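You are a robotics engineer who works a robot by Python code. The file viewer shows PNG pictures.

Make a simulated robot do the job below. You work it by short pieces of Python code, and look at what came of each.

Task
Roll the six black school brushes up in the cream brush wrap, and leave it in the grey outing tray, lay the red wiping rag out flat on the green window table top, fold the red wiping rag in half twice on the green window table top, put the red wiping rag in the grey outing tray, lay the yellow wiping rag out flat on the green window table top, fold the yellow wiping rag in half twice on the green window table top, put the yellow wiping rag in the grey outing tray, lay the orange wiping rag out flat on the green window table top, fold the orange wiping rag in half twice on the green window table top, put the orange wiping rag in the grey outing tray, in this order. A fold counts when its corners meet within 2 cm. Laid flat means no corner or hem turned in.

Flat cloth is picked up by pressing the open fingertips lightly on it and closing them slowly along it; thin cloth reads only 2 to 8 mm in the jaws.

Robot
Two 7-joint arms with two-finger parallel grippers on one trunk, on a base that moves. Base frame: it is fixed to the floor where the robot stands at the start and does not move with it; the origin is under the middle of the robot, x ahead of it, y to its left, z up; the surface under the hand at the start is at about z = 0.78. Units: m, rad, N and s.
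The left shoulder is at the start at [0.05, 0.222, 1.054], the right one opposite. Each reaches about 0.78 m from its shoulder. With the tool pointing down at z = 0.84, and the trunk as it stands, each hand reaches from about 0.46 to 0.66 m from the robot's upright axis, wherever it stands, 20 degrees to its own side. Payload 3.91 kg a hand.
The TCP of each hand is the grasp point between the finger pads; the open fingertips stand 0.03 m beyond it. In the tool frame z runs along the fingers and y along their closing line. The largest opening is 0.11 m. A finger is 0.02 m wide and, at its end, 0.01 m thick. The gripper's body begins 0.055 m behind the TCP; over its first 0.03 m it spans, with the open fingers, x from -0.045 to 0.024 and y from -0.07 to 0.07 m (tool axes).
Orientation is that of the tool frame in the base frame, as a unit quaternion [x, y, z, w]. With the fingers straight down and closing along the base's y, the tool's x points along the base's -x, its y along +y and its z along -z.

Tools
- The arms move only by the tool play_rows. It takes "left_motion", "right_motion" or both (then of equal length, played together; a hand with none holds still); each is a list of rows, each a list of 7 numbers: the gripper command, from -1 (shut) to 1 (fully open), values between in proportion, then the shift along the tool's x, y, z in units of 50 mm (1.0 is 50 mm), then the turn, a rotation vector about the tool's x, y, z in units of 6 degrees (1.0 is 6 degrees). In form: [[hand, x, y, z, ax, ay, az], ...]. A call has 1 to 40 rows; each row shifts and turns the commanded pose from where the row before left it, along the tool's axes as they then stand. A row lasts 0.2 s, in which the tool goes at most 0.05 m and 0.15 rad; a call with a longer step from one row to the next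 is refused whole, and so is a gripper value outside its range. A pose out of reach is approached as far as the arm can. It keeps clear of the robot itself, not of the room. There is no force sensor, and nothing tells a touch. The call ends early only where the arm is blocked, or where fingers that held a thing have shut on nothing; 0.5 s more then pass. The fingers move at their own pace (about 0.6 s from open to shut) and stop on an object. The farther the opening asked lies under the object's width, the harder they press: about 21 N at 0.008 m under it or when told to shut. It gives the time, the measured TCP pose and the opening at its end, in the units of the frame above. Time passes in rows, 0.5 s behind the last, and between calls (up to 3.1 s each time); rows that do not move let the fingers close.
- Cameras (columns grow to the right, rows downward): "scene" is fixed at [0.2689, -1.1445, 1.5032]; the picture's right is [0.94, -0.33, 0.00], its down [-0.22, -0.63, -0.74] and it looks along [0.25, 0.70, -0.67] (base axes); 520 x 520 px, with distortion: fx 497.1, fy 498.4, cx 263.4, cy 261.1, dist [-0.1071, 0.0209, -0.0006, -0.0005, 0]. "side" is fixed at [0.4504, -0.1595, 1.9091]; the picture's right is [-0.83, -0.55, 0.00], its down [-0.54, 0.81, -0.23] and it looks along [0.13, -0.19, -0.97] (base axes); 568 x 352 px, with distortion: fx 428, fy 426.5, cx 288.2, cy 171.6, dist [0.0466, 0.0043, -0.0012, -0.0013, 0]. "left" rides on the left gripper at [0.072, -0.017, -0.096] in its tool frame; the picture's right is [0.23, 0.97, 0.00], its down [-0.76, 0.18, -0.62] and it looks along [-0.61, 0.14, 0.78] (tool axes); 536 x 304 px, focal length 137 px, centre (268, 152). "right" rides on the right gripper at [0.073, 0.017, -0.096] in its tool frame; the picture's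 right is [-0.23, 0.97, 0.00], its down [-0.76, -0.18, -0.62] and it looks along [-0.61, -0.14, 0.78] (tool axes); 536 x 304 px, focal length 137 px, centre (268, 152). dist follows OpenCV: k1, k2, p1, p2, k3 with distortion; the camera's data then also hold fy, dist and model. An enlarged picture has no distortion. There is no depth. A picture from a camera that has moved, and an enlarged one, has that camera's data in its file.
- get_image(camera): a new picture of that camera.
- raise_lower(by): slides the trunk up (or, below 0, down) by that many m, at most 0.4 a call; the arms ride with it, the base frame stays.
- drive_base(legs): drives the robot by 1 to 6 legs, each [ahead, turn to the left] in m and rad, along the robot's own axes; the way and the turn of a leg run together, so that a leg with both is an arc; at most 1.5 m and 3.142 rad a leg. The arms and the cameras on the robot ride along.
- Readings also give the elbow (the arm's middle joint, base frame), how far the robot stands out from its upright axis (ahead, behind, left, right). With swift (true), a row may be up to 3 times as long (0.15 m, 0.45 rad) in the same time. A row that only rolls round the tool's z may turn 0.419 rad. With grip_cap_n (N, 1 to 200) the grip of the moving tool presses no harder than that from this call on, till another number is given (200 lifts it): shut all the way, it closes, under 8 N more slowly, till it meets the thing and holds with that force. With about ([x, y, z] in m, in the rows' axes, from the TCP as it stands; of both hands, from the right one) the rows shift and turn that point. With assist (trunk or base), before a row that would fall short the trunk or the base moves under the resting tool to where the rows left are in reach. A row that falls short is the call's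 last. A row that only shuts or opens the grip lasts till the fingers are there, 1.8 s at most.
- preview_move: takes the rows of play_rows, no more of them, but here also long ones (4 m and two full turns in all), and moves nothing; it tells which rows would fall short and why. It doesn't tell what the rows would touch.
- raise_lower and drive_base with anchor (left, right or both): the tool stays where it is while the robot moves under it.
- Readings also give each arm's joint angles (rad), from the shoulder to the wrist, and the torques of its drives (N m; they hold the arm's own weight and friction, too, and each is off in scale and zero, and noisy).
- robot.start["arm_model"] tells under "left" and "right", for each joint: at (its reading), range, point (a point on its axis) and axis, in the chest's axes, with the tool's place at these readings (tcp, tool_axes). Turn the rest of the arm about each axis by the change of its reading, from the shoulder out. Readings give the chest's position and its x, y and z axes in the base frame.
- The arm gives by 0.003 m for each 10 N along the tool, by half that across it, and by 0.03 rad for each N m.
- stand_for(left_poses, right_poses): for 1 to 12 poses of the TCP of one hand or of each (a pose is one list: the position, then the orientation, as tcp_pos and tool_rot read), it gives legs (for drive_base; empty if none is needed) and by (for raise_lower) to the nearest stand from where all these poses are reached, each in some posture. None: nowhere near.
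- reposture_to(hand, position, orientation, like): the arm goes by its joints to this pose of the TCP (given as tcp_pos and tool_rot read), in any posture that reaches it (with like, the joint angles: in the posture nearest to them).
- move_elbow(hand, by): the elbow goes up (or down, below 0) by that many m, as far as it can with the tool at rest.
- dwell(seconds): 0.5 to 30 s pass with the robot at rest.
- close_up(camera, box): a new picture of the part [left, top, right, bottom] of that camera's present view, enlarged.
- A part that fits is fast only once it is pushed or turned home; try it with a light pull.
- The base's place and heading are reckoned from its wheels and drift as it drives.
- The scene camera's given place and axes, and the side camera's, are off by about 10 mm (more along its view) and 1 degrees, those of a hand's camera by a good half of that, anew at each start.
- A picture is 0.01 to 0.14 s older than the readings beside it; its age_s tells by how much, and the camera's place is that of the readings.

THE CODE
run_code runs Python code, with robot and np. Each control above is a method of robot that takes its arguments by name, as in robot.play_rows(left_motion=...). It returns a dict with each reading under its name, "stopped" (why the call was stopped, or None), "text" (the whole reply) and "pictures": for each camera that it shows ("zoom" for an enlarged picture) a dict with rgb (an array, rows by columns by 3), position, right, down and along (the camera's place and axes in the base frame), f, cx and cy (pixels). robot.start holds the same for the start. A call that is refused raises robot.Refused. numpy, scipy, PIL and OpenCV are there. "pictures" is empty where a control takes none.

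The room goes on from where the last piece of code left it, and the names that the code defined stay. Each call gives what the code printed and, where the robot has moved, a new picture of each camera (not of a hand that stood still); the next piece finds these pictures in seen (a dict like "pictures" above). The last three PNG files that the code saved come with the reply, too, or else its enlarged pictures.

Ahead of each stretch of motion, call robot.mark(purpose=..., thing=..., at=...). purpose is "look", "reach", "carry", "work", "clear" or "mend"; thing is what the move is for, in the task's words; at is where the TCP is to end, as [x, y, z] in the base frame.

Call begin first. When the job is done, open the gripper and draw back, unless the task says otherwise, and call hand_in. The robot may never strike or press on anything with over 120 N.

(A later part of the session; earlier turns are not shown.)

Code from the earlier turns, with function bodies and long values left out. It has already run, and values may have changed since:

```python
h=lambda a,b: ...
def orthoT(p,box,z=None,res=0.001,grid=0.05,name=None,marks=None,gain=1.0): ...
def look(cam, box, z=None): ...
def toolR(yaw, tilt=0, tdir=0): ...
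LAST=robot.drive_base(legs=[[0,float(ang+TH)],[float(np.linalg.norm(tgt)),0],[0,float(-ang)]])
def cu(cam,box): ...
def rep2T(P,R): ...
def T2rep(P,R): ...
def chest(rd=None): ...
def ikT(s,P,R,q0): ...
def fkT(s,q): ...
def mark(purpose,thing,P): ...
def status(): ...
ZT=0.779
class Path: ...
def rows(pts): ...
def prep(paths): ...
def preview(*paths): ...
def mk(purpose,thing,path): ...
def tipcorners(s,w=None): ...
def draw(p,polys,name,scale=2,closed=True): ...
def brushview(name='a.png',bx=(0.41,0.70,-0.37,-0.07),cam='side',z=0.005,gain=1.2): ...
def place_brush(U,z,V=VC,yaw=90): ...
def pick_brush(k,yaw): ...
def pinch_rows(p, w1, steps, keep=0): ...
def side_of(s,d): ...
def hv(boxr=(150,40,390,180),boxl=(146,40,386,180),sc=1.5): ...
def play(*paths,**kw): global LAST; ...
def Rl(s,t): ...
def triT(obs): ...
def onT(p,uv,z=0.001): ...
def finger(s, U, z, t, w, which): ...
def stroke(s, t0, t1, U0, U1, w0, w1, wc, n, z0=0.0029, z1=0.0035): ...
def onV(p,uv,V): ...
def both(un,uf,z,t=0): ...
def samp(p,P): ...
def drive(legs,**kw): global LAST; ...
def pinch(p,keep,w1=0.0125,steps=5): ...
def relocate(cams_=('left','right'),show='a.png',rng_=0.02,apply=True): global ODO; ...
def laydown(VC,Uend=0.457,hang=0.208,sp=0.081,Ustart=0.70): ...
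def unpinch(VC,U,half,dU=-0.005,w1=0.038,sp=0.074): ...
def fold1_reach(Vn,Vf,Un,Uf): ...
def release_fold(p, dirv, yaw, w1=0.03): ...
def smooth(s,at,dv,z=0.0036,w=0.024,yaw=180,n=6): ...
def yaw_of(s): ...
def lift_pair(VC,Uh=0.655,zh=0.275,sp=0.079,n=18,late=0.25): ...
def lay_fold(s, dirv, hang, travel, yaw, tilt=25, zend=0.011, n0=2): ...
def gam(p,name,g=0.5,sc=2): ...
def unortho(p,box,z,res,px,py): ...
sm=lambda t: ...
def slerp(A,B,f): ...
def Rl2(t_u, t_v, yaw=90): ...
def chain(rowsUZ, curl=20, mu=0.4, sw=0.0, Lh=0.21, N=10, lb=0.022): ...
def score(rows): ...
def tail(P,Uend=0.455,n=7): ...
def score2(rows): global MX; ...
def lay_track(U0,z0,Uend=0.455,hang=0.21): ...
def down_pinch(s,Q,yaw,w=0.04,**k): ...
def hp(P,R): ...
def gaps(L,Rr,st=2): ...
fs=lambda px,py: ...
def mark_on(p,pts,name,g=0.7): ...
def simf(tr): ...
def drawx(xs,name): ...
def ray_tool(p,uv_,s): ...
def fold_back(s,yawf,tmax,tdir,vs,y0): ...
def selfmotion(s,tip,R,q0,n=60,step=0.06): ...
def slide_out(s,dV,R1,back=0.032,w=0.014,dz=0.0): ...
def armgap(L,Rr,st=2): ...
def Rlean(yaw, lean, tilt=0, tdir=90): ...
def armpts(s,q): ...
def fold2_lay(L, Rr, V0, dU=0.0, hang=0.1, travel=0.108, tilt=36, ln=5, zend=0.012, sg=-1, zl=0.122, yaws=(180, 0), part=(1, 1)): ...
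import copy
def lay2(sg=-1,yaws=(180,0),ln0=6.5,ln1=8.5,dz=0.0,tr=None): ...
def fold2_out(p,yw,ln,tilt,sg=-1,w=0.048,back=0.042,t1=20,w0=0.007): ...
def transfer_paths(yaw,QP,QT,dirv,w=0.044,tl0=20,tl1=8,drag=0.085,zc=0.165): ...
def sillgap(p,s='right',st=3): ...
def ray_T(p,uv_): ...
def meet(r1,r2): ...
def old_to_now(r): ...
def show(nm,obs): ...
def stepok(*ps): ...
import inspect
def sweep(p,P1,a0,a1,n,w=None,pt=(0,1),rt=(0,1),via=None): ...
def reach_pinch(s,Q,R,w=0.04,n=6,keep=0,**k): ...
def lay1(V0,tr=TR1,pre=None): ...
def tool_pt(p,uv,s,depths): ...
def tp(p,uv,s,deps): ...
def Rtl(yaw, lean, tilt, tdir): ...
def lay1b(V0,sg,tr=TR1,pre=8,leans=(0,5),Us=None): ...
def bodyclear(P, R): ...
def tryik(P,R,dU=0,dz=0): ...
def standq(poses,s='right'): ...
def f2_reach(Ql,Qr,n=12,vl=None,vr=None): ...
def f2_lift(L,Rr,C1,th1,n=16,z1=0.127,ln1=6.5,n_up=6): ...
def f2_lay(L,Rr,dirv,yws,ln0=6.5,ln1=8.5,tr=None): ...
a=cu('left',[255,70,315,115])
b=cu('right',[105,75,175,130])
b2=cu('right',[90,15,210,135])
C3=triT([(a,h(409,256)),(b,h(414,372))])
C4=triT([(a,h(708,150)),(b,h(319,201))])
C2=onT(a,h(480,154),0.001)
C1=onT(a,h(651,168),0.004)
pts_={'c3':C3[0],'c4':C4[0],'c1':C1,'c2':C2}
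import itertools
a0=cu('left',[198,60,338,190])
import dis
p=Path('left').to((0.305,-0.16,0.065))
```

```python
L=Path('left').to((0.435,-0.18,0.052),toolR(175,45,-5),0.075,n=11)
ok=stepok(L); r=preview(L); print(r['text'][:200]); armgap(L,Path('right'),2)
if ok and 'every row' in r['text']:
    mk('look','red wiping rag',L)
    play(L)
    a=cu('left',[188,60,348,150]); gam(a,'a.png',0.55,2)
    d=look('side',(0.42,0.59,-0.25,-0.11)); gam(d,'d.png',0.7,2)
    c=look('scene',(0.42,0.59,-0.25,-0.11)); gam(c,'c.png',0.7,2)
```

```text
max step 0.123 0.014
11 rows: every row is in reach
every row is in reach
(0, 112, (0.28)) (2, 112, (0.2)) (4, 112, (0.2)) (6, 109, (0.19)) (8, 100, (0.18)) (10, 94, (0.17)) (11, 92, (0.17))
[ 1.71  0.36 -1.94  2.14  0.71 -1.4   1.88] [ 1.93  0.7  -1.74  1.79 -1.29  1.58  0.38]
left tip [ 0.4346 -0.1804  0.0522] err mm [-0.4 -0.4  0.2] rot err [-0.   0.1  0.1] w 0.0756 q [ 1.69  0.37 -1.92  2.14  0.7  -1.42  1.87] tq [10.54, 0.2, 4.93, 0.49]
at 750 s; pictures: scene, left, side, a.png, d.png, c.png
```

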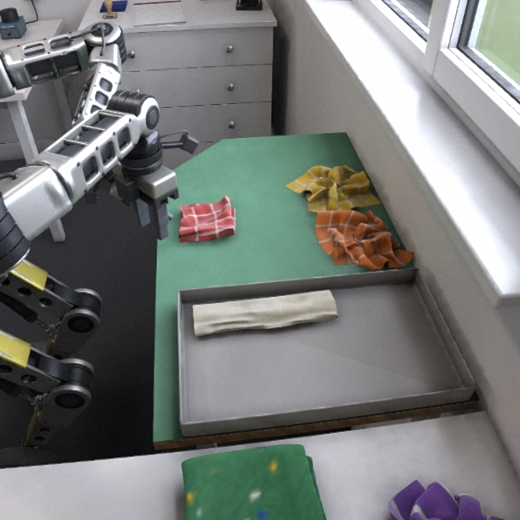

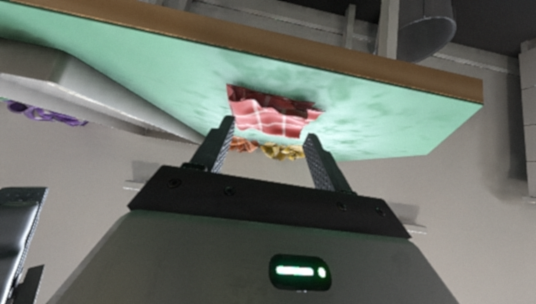

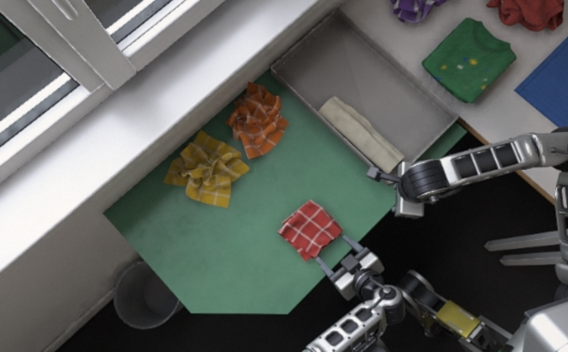

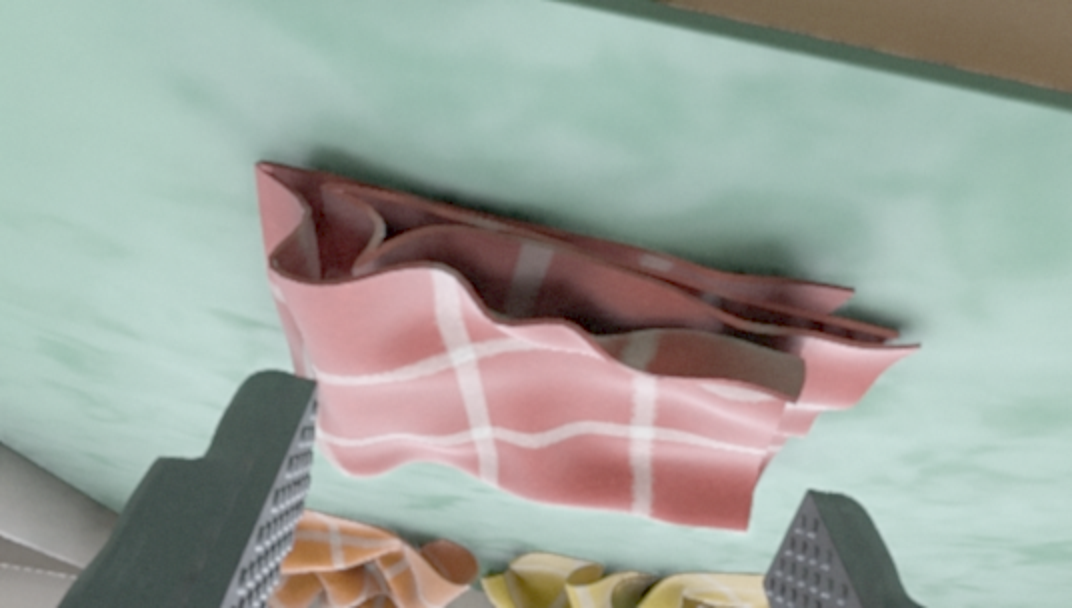

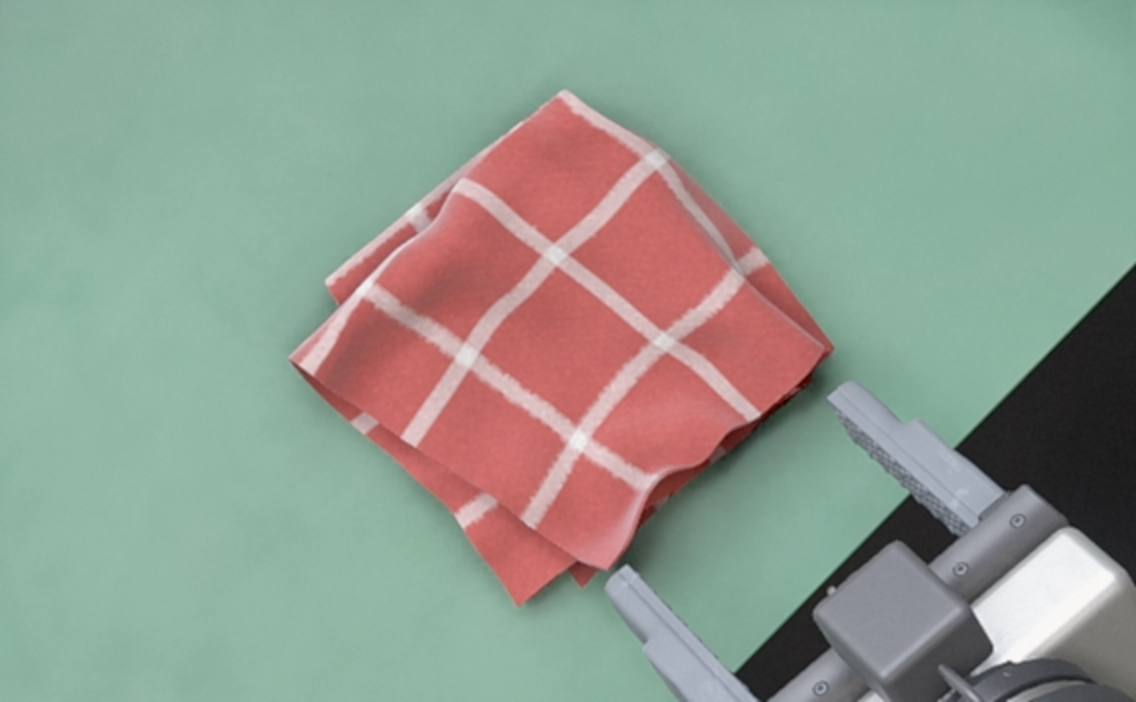

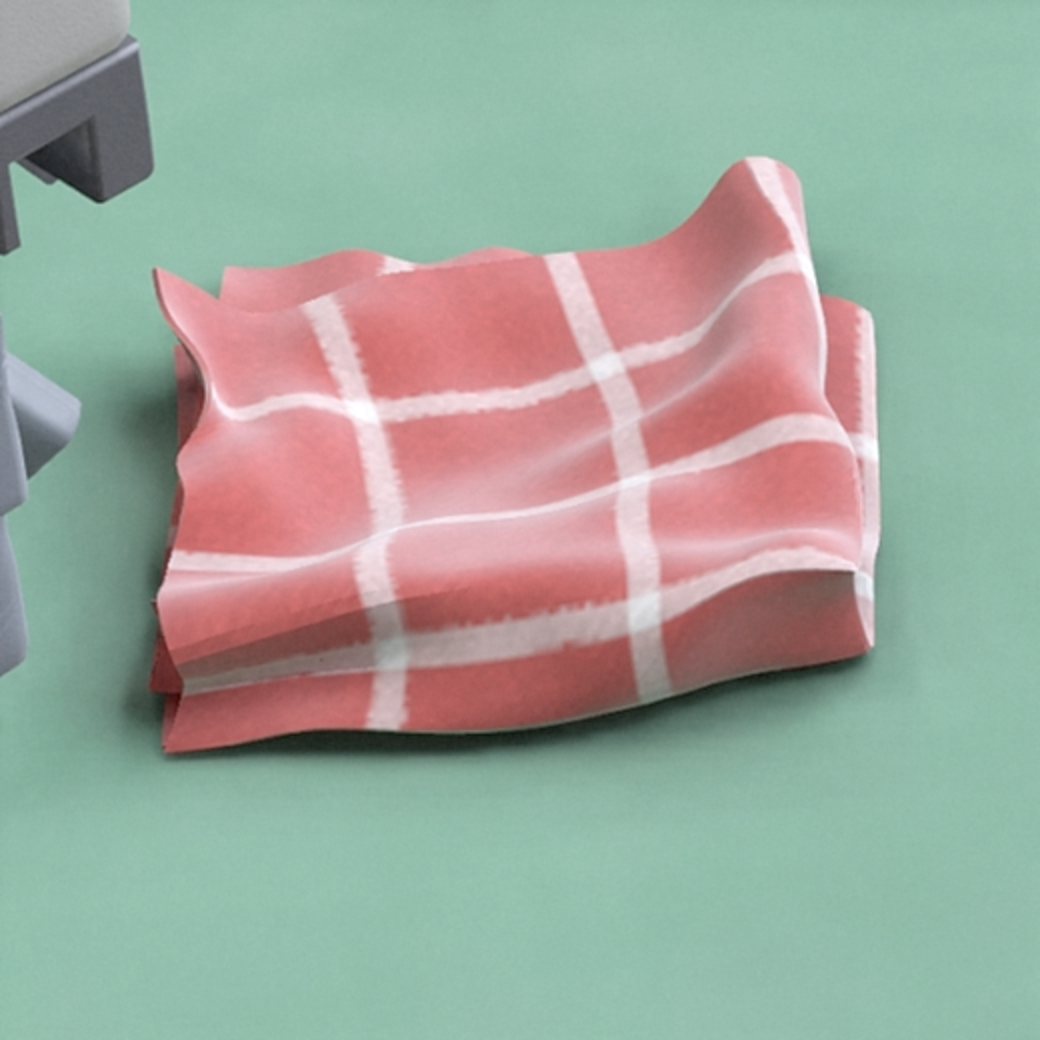

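```python
orthoT(d,(0.43,0.59,-0.26,-0.10),z=ZT+0.003,res=0.0002,grid=0.01,name='e.png')
for nm,ua,ud,uc in (('lip',(258,163),(832,349),(164,751)),('c2',(853,289),(583,586),None),('c4',(919,346),(519,604),(225,267)),('c3',(797,400),(611,569),(156,268))):
    obs=[(a,h(*ua)),(d,h(*ud))]+([(c,h(*uc))] if uc else [])
    print(nm,triT(obs))
```

```text
lip (array([ 0.4457, -0.2395,  0.0013]), array([0.0008, 0.0005, 0.0004]))
c2 (array([ 0.4478, -0.1309,  0.0005]), array([0.0003, 0.0003]))
c4 (array([ 0.4578, -0.1125,  0.0041]), array([0.0005, 0.0004, 0.0005]))
c3 (array([ 0.4468, -0.1388,  0.0246]), array([0.0005, 0.0009, 0.0011]))
at 750 s; pictures: e.png
```

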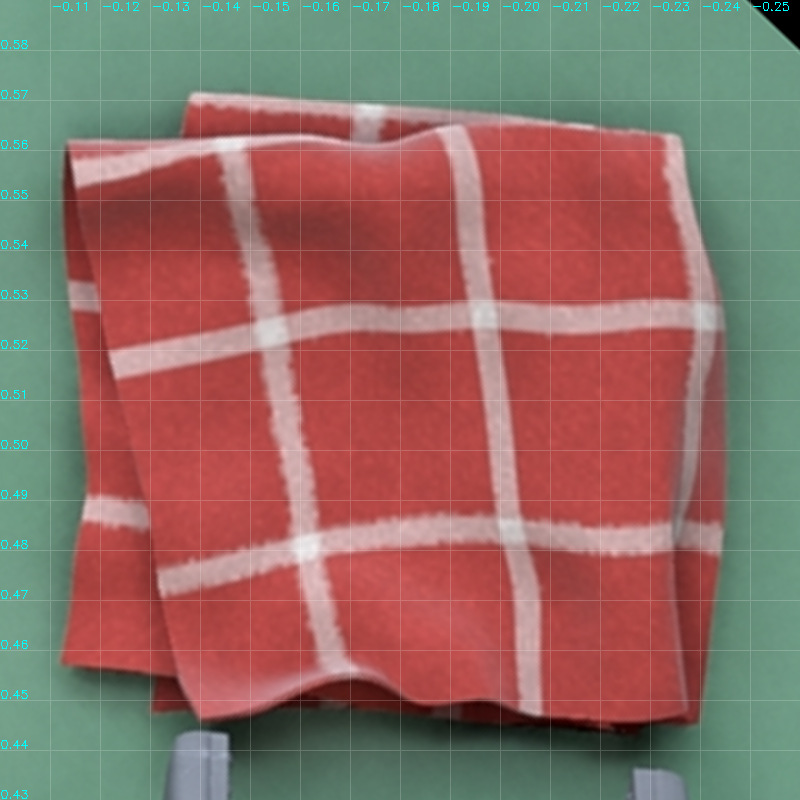

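```python
L=Path('left').to((0.472,-0.096,0.012),Rlean(90,3),0.003,n=14,via=[(0.445,-0.11,0.055)],rt=(0,0.9)).to((0.472,-0.096,0.0012),n=2)
Rr=Path('right').to((0.472,-0.2505,0.03),Rlean(-90,3),0.003,n=14,rt=(0,0.95)).to((0.472,-0.2485,0.0008),n=4)
ok=stepok(L,Rr); r=preview(L,Rr); print(r['text'][:300]); armgap(L,Rr,2)
```

```text
max step 0.141 0.013
21 rows: every row is in reach
every row is in reach
(0, 92, (0.17)) (2, 101, (0.17)) (4, 100, (0.17)) (6, 105, (0.16)) (8, 99, (0.16)) (10, 96, (0.15)) (12, 88, (0.13)) (14, 79, (0.12)) (16, 72, (0.11)) (18, 68, (0.11)) (20, 66, (0.09)) (21, 65, (0.09))
[ 1.76  0.44 -2.03  1.49  1.82 -1.17 -0.62] [ 1.73  0.27 -1.99  1.4  -1.31  1.19  2.63]
at 750 s; pictures: scene, side
```

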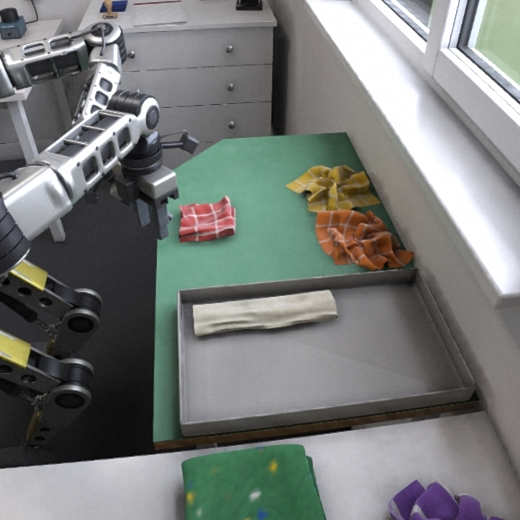

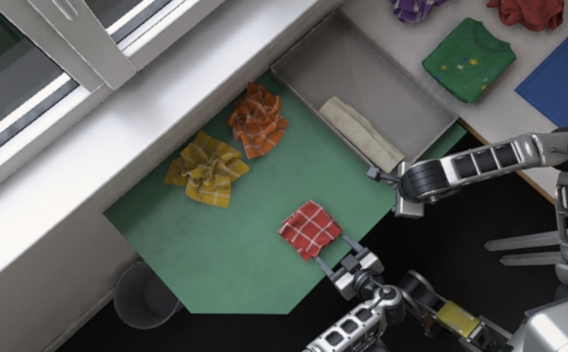

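```python
L=Path('left').to((0.472,-0.096,0.012),Rlean(90,3),0.003,n=15,via=[(0.445,-0.11,0.058)],rt=(0,0.9),wt=(0,0.7)).to((0.472,-0.096,0.0012),n=3)
Rr=Path('right').to((0.472,-0.2505,0.03),Rlean(-90,3),0.003,n=16,rt=(0,1)).to((0.472,-0.2485,0.0008),n=4)
n=len(Rr.pts); L.wait(max(0,n-len(L.pts)))
L.to((0.468,-0.1175,0.0012),n=8)
ok=stepok(L,Rr); r=preview(L,Rr); print(r['text'][:100]); armgap(L,Rr,3)
if ok and 'every row' in r['text']:
    mk('mend','red wiping rag',L)
    play(L,Rr)
    a=cu('left',[208,90,338,170]); gam(a,'a.png',0.55,2)
    b=cu('right',[208,90,358,170]); gam(b,'b.png',0.6,2)
    d=look('side',(0.42,0.59,-0.25,-0.11)); gam(d,'d.png',0.7,2)
```

```text
max step 0.142 0.01
33 rows: every row is in reach
every row is in reach
(0, 92, (0.17)) (3, 104, (0.17)) (6, 110, (0.17)) (9, 108, (0.16)) (12, 97, (0.14)) (15, 89, (0.15)) (18, 77, (0.11)) (21, 68, (0.11)) (24, 66, (0.09)) (27, 61, (0.09)) (30, 51, (0.09)) (33, 44, (0.09))
[ 1.76  0.39 -2.02  1.48  1.82 -1.17 -0.58] [ 1.73  0.27 -1.99  1.4  -1.32  1.19  2.63]
left tip [ 0.4671 -0.1173  0.0014] err mm [-0.9  0.2  0.2] rot err [0.1 0.  0.1] w 0.0025 q [ 1.75  0.39 -2.01  1.49  1.81 -1.18 -0.57] tq [12.54, -0.72, 5.24, -1.16]
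right tip [ 0.4709 -0.2481  0.0023] err mm [-1.1  0.4  1.5] rot err [ 0.2 -0.2  0. ] w 0.0034 q [ 1.72  0.28 -1.97  1.41 -1.33  1.2   2.64] tq [12.87, 0.35, 4.8, -0.48]
at 757 s; pictures: scene, right, left, side, a.png, b.png, d.png
```

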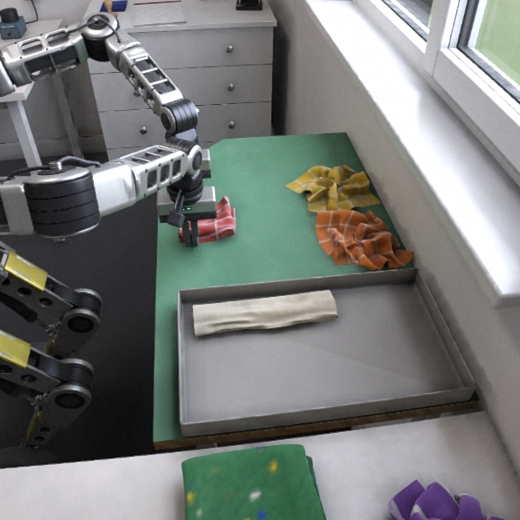

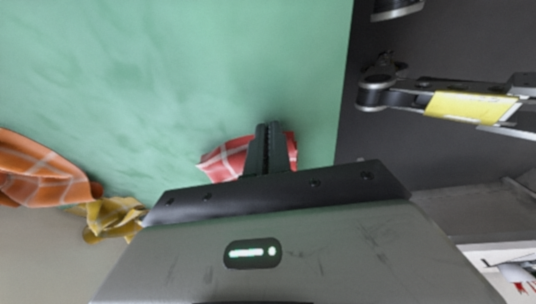

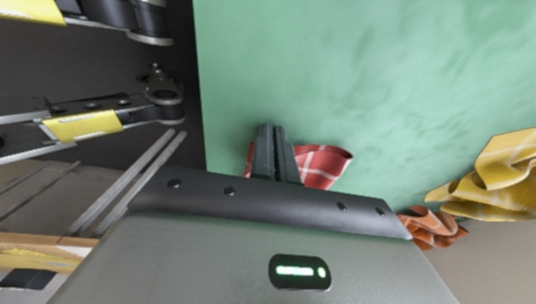

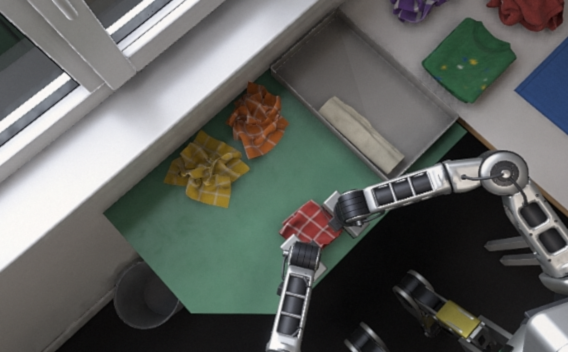

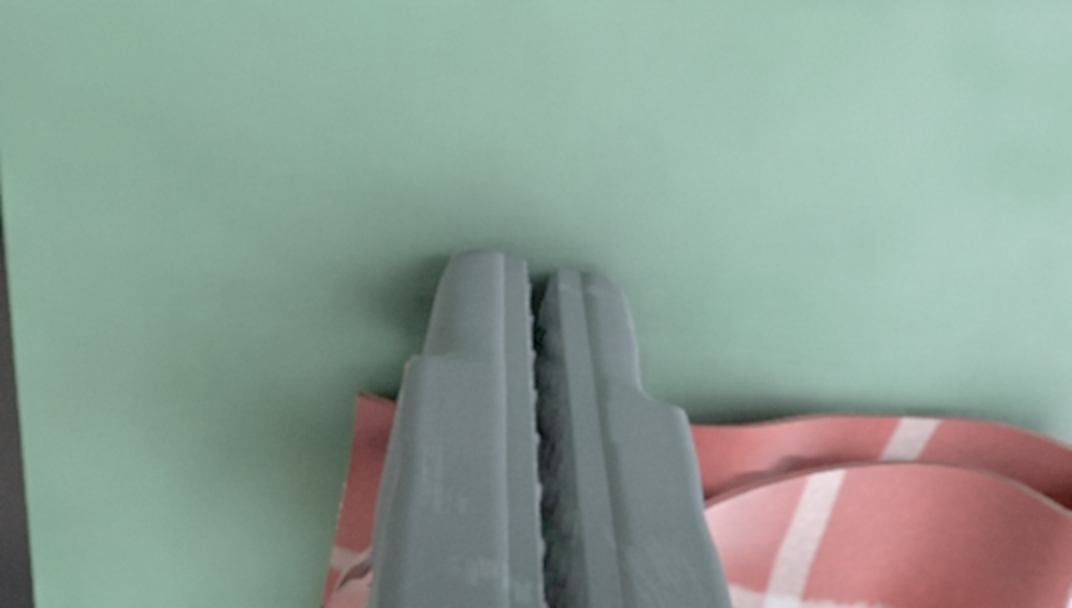

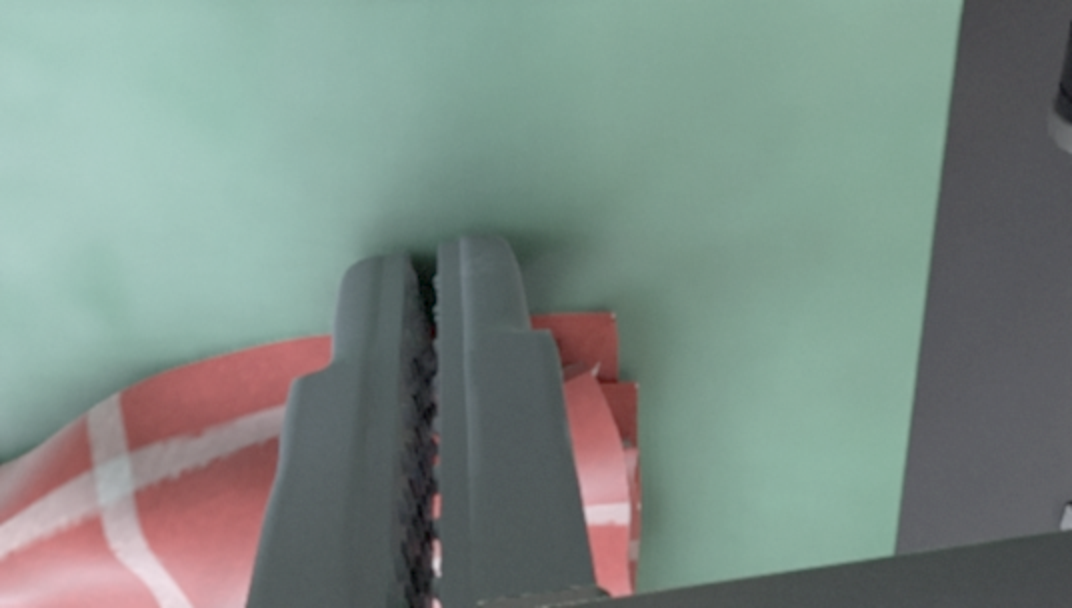

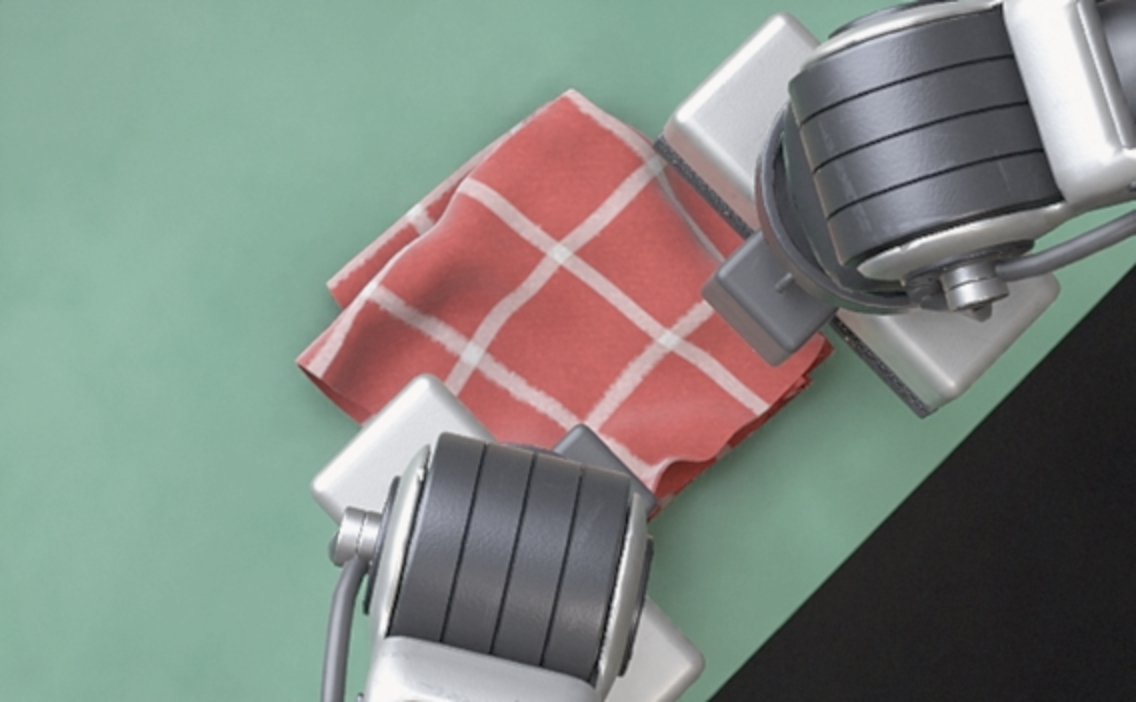

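```python
L=Path('left').to((0.468,-0.105,0.002),n=3,ease=False).to((0.462,-0.118,0.05),toolR(105,22,-75),0.06,n=7,via=[(0.468,-0.095,0.025)],wt=(0.3,1))
ok=stepok(L); r=preview(L); print(r['text'][:100]); armgap(L,Path('right'),3)
if ok and 'every row' in r['text']:
    mk('mend','red wiping rag',L)
    play(L)
    a=cu('left',[228,80,338,160]); gam(a,'a.png',0.55,2)
    b=cu('right',[265,115,325,175]); gam(b,'b.png',0.6,2)
    d=look('side',(0.42,0.59,-0.25,-0.11)); gam(d,'d.png',0.7,2)
```

```text
max step 0.06 0.009
10 rows: every row is in reach
every row is in reach
(0, 44, (0.09)) (3, 56, (0.09)) (6, 71, (0.12)) (9, 72, (0.14)) (10, 73, (0.15))
[ 1.78  0.66 -1.92  1.7   1.86 -0.98 -0.39] [ 1.72  0.27 -1.97  1.4  -1.33  1.2   2.63]
left tip [ 0.4622 -0.1186  0.0495] err mm [ 0.2 -0.6 -0.5] rot err [0.1 0.  0.1] w 0.0598 q [ 1.79  0.66 -1.93  1.7   1.87 -0.97 -0.39] tq [11.64, -0.96, 6.29, -1.04]
at 760 s; pictures: scene, left, side, a.png, b.png, d.png
```

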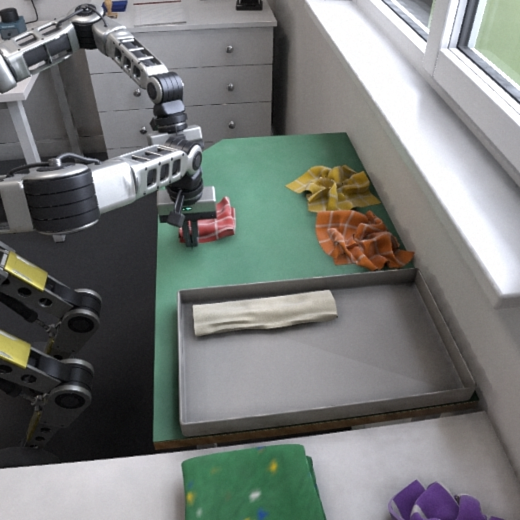

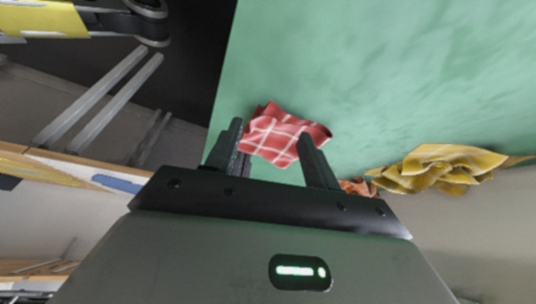

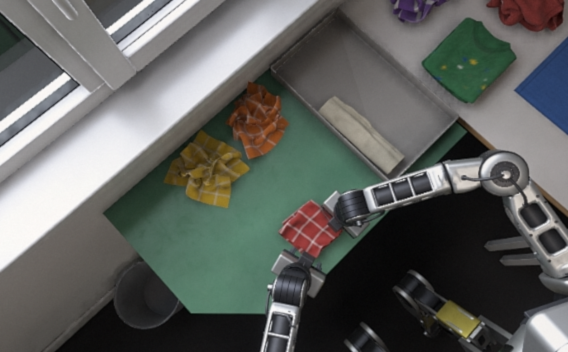

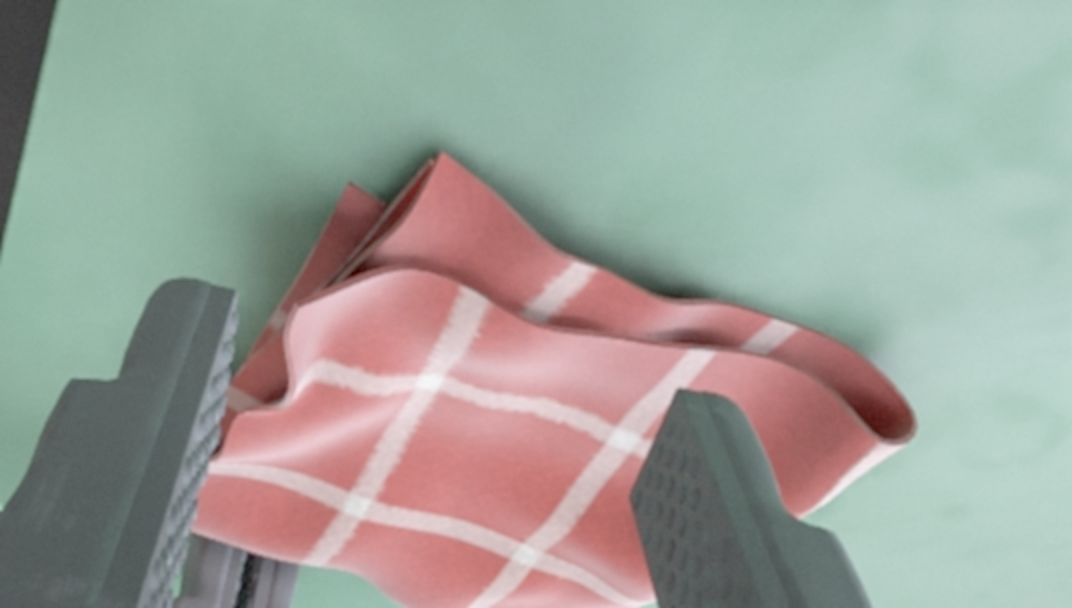

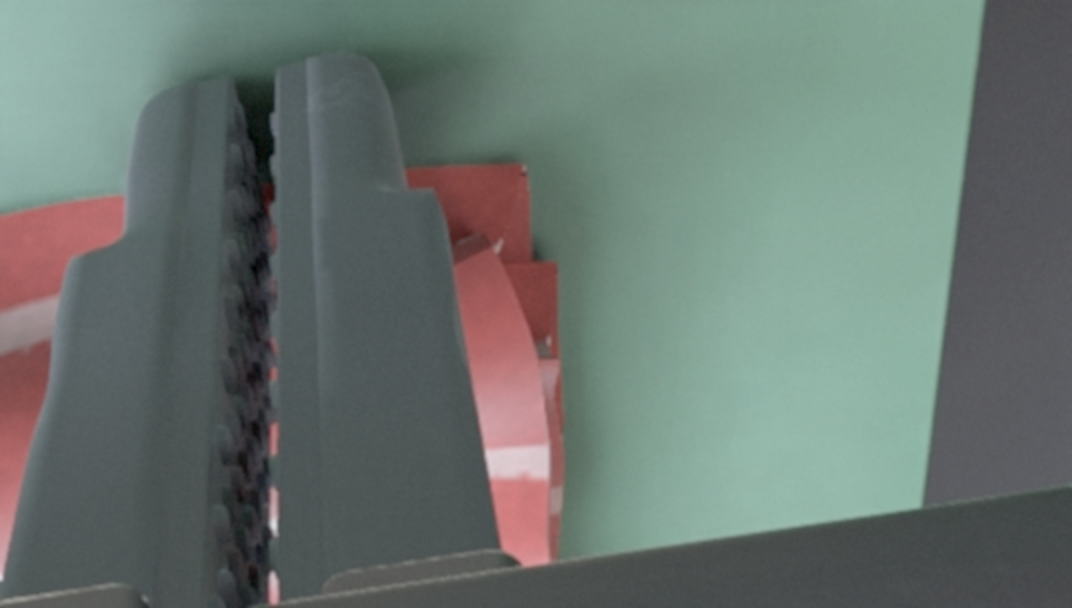

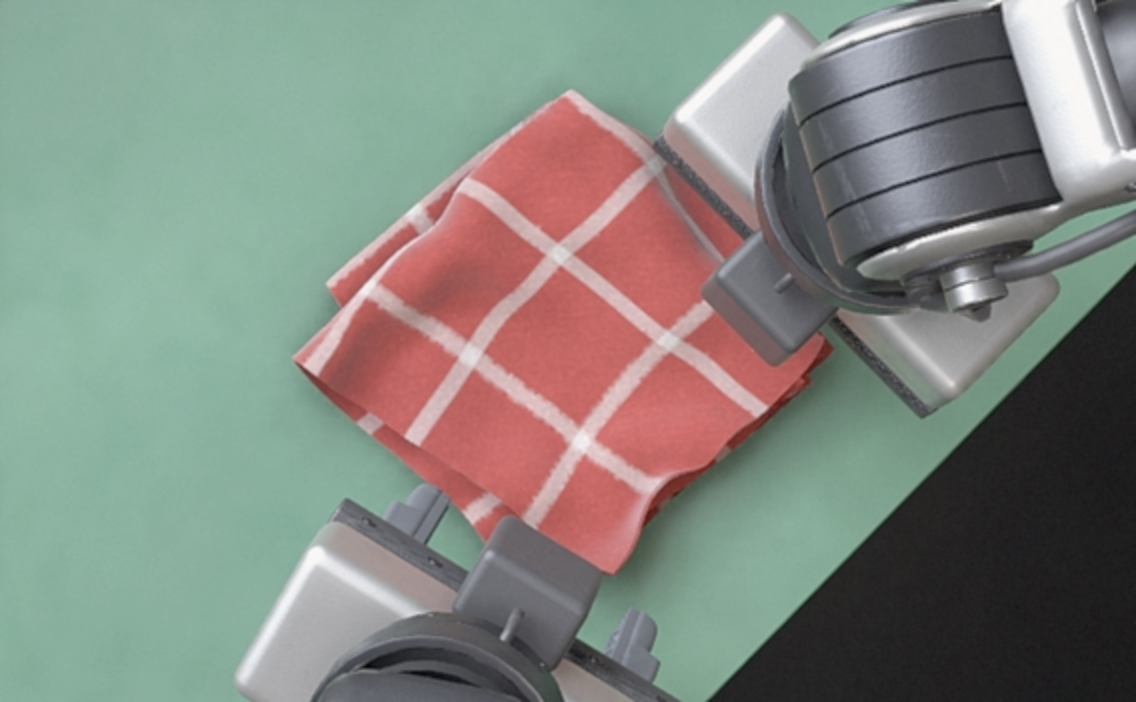

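```python
print('c3',triT([(a,h(296,305)),(d,h(613,573))]))
print('c2',onT(a,h(350,183),0.0006),'c4',onT(a,h(443,152),0.004),onT(a,h(443,152),0.006),'c1',onT(a,h(432,160),0.003))
print('inner crease',onT(b,h(556,263),0.003),'lip',onT(b,h(525,166),0.001))
```

```text
c3 (array([ 0.444 , -0.1392,  0.0234]), array([0.0009, 0.0009]))
c2 [ 0.4461 -0.1313  0.0006] c4 [ 0.4554 -0.1148  0.004 ] [ 0.4547 -0.1133  0.006 ] c1 [ 0.455  -0.1179  0.003 ]
inner crease [ 0.4431 -0.2267  0.003 ] lip [ 0.4452 -0.2393  0.001 ]
at 760 s; pictures: none, as the robot has not moved
```

```python
def rot2(a):
    a=np.radians(a); return np.array([[np.cos(a),-np.sin(a)],[np.sin(a),np.cos(a)]])
def rake(p,E0,a0,E1,a1,n,yaw0=0,tilt=20,z=0.0048,w=0.07):
    # E = middle of the pushed edge, a = heading of the edge's outward normal
    for i in range(1,n+1):
        t=i/n; f=0.5*t+0.5*sm(t); a=a0+(a1-a0)*f
        E=np.array(E0)+(np.array(E1)-np.array(E0))*f; c=E+rot2(a)@np.array([0.0094,0])
        p.add(np.array([c[0],c[1],z]),toolR(yaw0+a,tilt,a),w)
    return p
E0=np.array([0.5675,-0.185]);a0=-4
Rr=Path('right').to((0.475,-0.256,0.03),n=3,ease=False)
c0=E0+rot2(a0)@np.array([0.018,0])
Rr.to((c0[0],c0[1],0.02),toolR(a0,20,a0),0.07,n=13,via=[(0.54,-0.23,0.06),(0.585,-0.195,0.052)],rt=(0,0.9),wt=(0.2,0.8)).to((c0[0],c0[1],0.0048),n=2)
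rake(Rr,E0+[0.008,0],a0,(0.4995,-0.166),a0+20,12)
L=Path('left').to((0.335,-0.125,0.03),toolR(245,65,-25),0.04,n=24,via=[(0.39,-0.10,0.07)])
ok=stepok(L,Rr); r=preview(L,Rr); print(r['text'][:400]); armgap(L,Rr,2)
print(min(bodyclear(P,R) for P,R,w in L.pts))
```

```text
max step 0.132 0.014
30 rows: left hand would fall short: row 19, 20, 21, 22, 23 (row 19: joint 4 at its end (1 is at the shoulder); short by 0.003 m and 0.035 rad; the last pose is in reach with the trunk moved by 0.05 m; with assist the robot looks for a place from which the rows are in reach)
left hand would fall short: row 19, 20, 21, 22, 23 (row 19: joint 4 at its end (1 is at the shoulder); short by 0.003 m and 0.035 rad; the last pose is in reach with the trunk moved by 0.05 m; with assist the robot looks for a place from which the rows are in reach)
(0, 73, (0.15)) (2, 88, (0.15)) (4, 99, (0.15)) (6, 105, (0.15)) (8, 113, (0.15)) (10, 125, (0.15)) (12, 141, (0.14)) (14, 157, (0.16)) (16, 163, (0.15)) (18, 168, (0.14), 'X') (20, 168, (0.13), 'X') (22, 166, (0.11), 'X') (24, 159, (0.1), 'X') (26, 141, (0.1), 'X') (28, 125, (0.1), 'X') (30, 115, (0.1), 'X')
[ 0.39  0.9  -1.26  2.47 -0.41 -1.06  2.77] [ 1.73  0.08 -2.    1.38 -1.65  1.02  1.1 ]
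0.06429840480432891
at 760 s; pictures: scene, side
```

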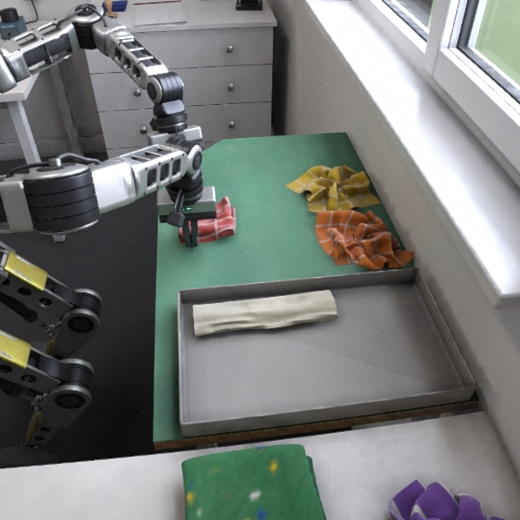

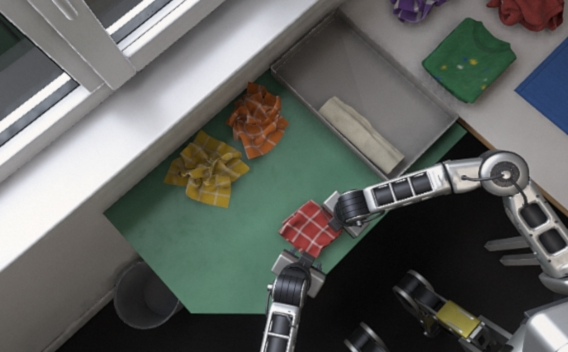

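```python
def simpath(s,pts,dU=0,dz=0,q0=None,dV=0,verbose=False):
    q=np.array(LAST[s+'_joint angles']) if q0 is None else np.array(q0); bad=[];Q=[]
    for i,(P,R,w) in enumerate(pts):
        q,ok=ikT(s,P+np.array([dU,dV,ZT-dz])-R[:,2]*0.03,R,q)
        if not ok: bad.append(i)
        Q.append(q)
    return bad,np.array(Q)
for side,yw in ((-90,245),(90,65)):
  for dU,dz in ((0,0),(0,0.06),(0,0.12),(0.06,0),(0.1,0),(0.06,0.06)):
    p=Path('left').to((0.345,-0.14,0.01),toolR(yw,75,-25),0.04,n=24,via=[(0.39,-0.10,0.07)]).to((0.39,-0.165,0.003),n=4)
    bad,Q=simpath('left',p.pts,dU,dz)
    print(yw,dU,dz,bad,Q[24].round(2),Q[-1].round(2))
```

```text
245 0 0 [] [-0.    0.8  -1.    2.4  -0.69 -0.83  2.72] [ 0.15  0.67 -1.01  2.26 -0.57 -0.83  2.65]
245 0 0.06 [] [-0.48  0.38 -0.5   2.21 -0.42 -0.34  2.08] [-0.29  0.31 -0.56  2.07 -0.38 -0.4   2.06]
245 0 0.12 [] [-0.53  0.2  -0.38  1.98  0.14 -0.11  1.4 ] [-0.37  0.12 -0.4   1.86  0.13 -0.16  1.39]
245 0.06 0 [] [ 0.    0.63 -0.76  2.27 -0.38 -0.7   2.43] [ 0.16  0.52 -0.81  2.11 -0.32 -0.7   2.39]
245 0.1 0 [] [ 1.48  0.65 -2.32  2.16  2.62  1.19  0.54] [ 1.48  0.54 -2.26  1.98  2.7   1.1   0.57]
245 0.06 0.06 [] [ 1.16  0.68 -2.22  2.09  2.41  1.22  0.47] [ 1.18  0.57 -2.15  1.93  2.5   1.13  0.5 ]
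65 0 0 [15, 16, 17, 18, 19, 20, 21] [ 0.95  0.85 -2.    2.4  -0.75 -1.27  0.14] [ 1.    0.74 -1.92  2.26 -0.62 -1.21  0.16]
65 0 0.06 [] [ 1.1   0.66 -2.33  2.21 -0.82 -1.41  0.43] [ 1.14  0.57 -2.25  2.07 -0.7  -1.32  0.46]
65 0 0.12 [] [ 0.92  0.63 -2.25  1.98 -0.93 -1.33  0.51] [ 0.96  0.54 -2.18  1.86 -0.83 -1.24  0.53]
65 0.06 0 [] [ 1.31  0.74 -2.21  2.27 -0.59 -1.24  0.38] [ 1.33  0.63 -2.14  2.11 -0.5  -1.16  0.41]
65 0.1 0 [] [ 1.3   0.75 -2.11  2.16 -0.54 -1.1   0.37] [ 1.32  0.63 -2.06  1.98 -0.46 -1.02  0.4 ]
65 0.06 0.06 [] [ 1.12  0.7  -2.17  2.09 -0.74 -1.19  0.44] [ 1.14  0.59 -2.11  1.93 -0.65 -1.11  0.47]
at 760 s; pictures: none, as the robot has not moved
```

```python
Rr=Path('right').to((0.475,-0.256,0.03),n=3,ease=False)
c0=E0+rot2(a0)@np.array([0.018,0])
Rr.to((c0[0],c0[1],0.02),toolR(a0,20,a0),0.07,n=13,via=[(0.54,-0.23,0.06),(0.585,-0.195,0.052)],rt=(0,0.9),wt=(0.2,0.8)).to((c0[0],c0[1],0.0048),n=2)
rake(Rr,E0+[0.008,0],a0,(0.508,-0.168),a0+19,11)
L=Path('left').to((0.372,-0.15,0.06),toolR(245,55,-25),0.036,n=23,via=[(0.41,-0.11,0.07)])
ok=stepok(L,Rr); r=preview(L,Rr); print(r['text'][:400]); armgap(L,Rr,2)
L2=copy.deepcopy(L).to((0.355,-0.148,0.012),toolR(245,72,-25),n=4).to((0.39,-0.165,0.002),n=4)
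r2=preview(L2); print(r2['text'][:400]); print(simpath('left',L2.pts)[1][-1].round(2))
print([ (x[0].round(3).tolist()) for x in Rr.pts[:20]])
```

```text
max step 0.132 0.014
29 rows: every row is in reach
every row is in reach
(0, 73, (0.15)) (2, 86, (0.15)) (4, 94, (0.15)) (6, 96, (0.16)) (8, 98, (0.16)) (10, 104, (0.16)) (12, 115, (0.15)) (14, 118, (0.17)) (16, 116, (0.17)) (18, 117, (0.17)) (20, 113, (0.16), 'X') (22, 103, (0.16), 'X') (24, 92, (0.16), 'X') (26, 81, (0.16), 'X') (28, 73, (0.16), 'X') (29, 71, (0.16), 'X')
[ 1.1   0.78 -1.54  2.47  0.22 -1.34  2.87] [ 1.72  0.07 -2.    1.34 -1.64  1.02  1.09]
37 rows: every row is in reach
every row is in reach
[ 0.6   0.77 -1.46  2.28 -0.53 -1.05  2.96]
[[0.472, -0.248, 0.001], [0.473, -0.251, 0.011], [0.474, -0.254, 0.02], [0.475, -0.256, 0.03], [0.48, -0.254, 0.032], [0.488, -0.251, 0.035], [0.497, -0.247, 0.039], [0.508, -0.241, 0.042], [0.52, -0.235, 0.046], [0.532, -0.228, 0.048], [0.545, -0.221, 0.049], [0.557, -0.213, 0.048], [0.568, -0.205, 0.045], [0.576, -0.198, 0.04], [0.582, -0.192, 0.033], [0.585, -0.188, 0.026], [0.585, -0.186, 0.02], [0.585, -0.186, 0.012], [0.585, -0.186, 0.005], [0.581, -0.185, 0.005]]
at 760 s; pictures: scene, side
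```

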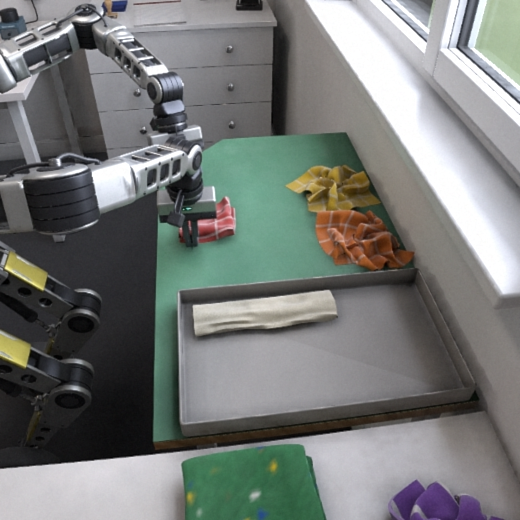

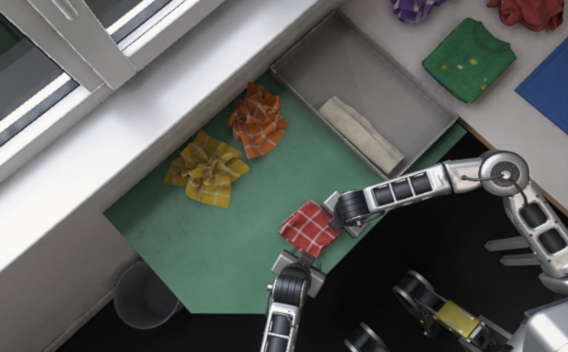

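```python
L=Path('left').to((0.385,-0.16,0.062),toolR(245,55,-25),0.036,n=23,via=[(0.42,-0.115,0.07)])
ok=stepok(L,Rr); r=preview(L,Rr); print(r['text'][:100]); armgap(L,Rr,3)
if ok and 'every row' in r['text']:
    mk('mend','red wiping rag',Rr)
    play(L,Rr)
    a=cu('left',[168,40,368,180]); gam(a,'a.png',0.55,2)
    b=cu('right',[188,100,348,190]); gam(b,'b.png',0.7,2)
    d=look('side',(0.35,0.53,-0.26,-0.11)); gam(d,'d.png',0.7,2)
```

```text
max step 0.132 0.014
29 rows: every row is in reach
every row is in reach
(0, 73, (0.15)) (3, 91, (0.15)) (6, 93, (0.16)) (9, 95, (0.16)) (12, 105, (0.15)) (15, 104, (0.17)) (18, 103, (0.17)) (21, 100, (0.17)) (24, 86, (0.16)) (27, 69, (0.16)) (29, 63, (0.16))
[ 1.19  0.75 -1.6   2.46  0.24 -1.34  2.93] [ 1.72  0.07 -2.    1.34 -1.64  1.02  1.09]
left tip [ 0.3852 -0.1603  0.0612] err mm [ 0.2 -0.3 -0.8] rot err [ 0.  -0.2  0.1] w 0.0357 q [ 1.06  0.75 -1.48  2.46  0.22 -1.36  2.84] tq [7.97, 0.89, 4.51, 2.39]
right tip [ 0.5172 -0.1656  0.005 ] err mm [ 0.1 -0.   0.2] rot err [ 0.1 -0.   0.2] w 0.0701 q [ 1.71  0.08 -1.98  1.34 -1.66  1.03  1.08] tq [14.2, 0.3, 6.09, -1.31]
at 767 s; pictures: scene, right, left, side, a.png, b.png, d.png
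```

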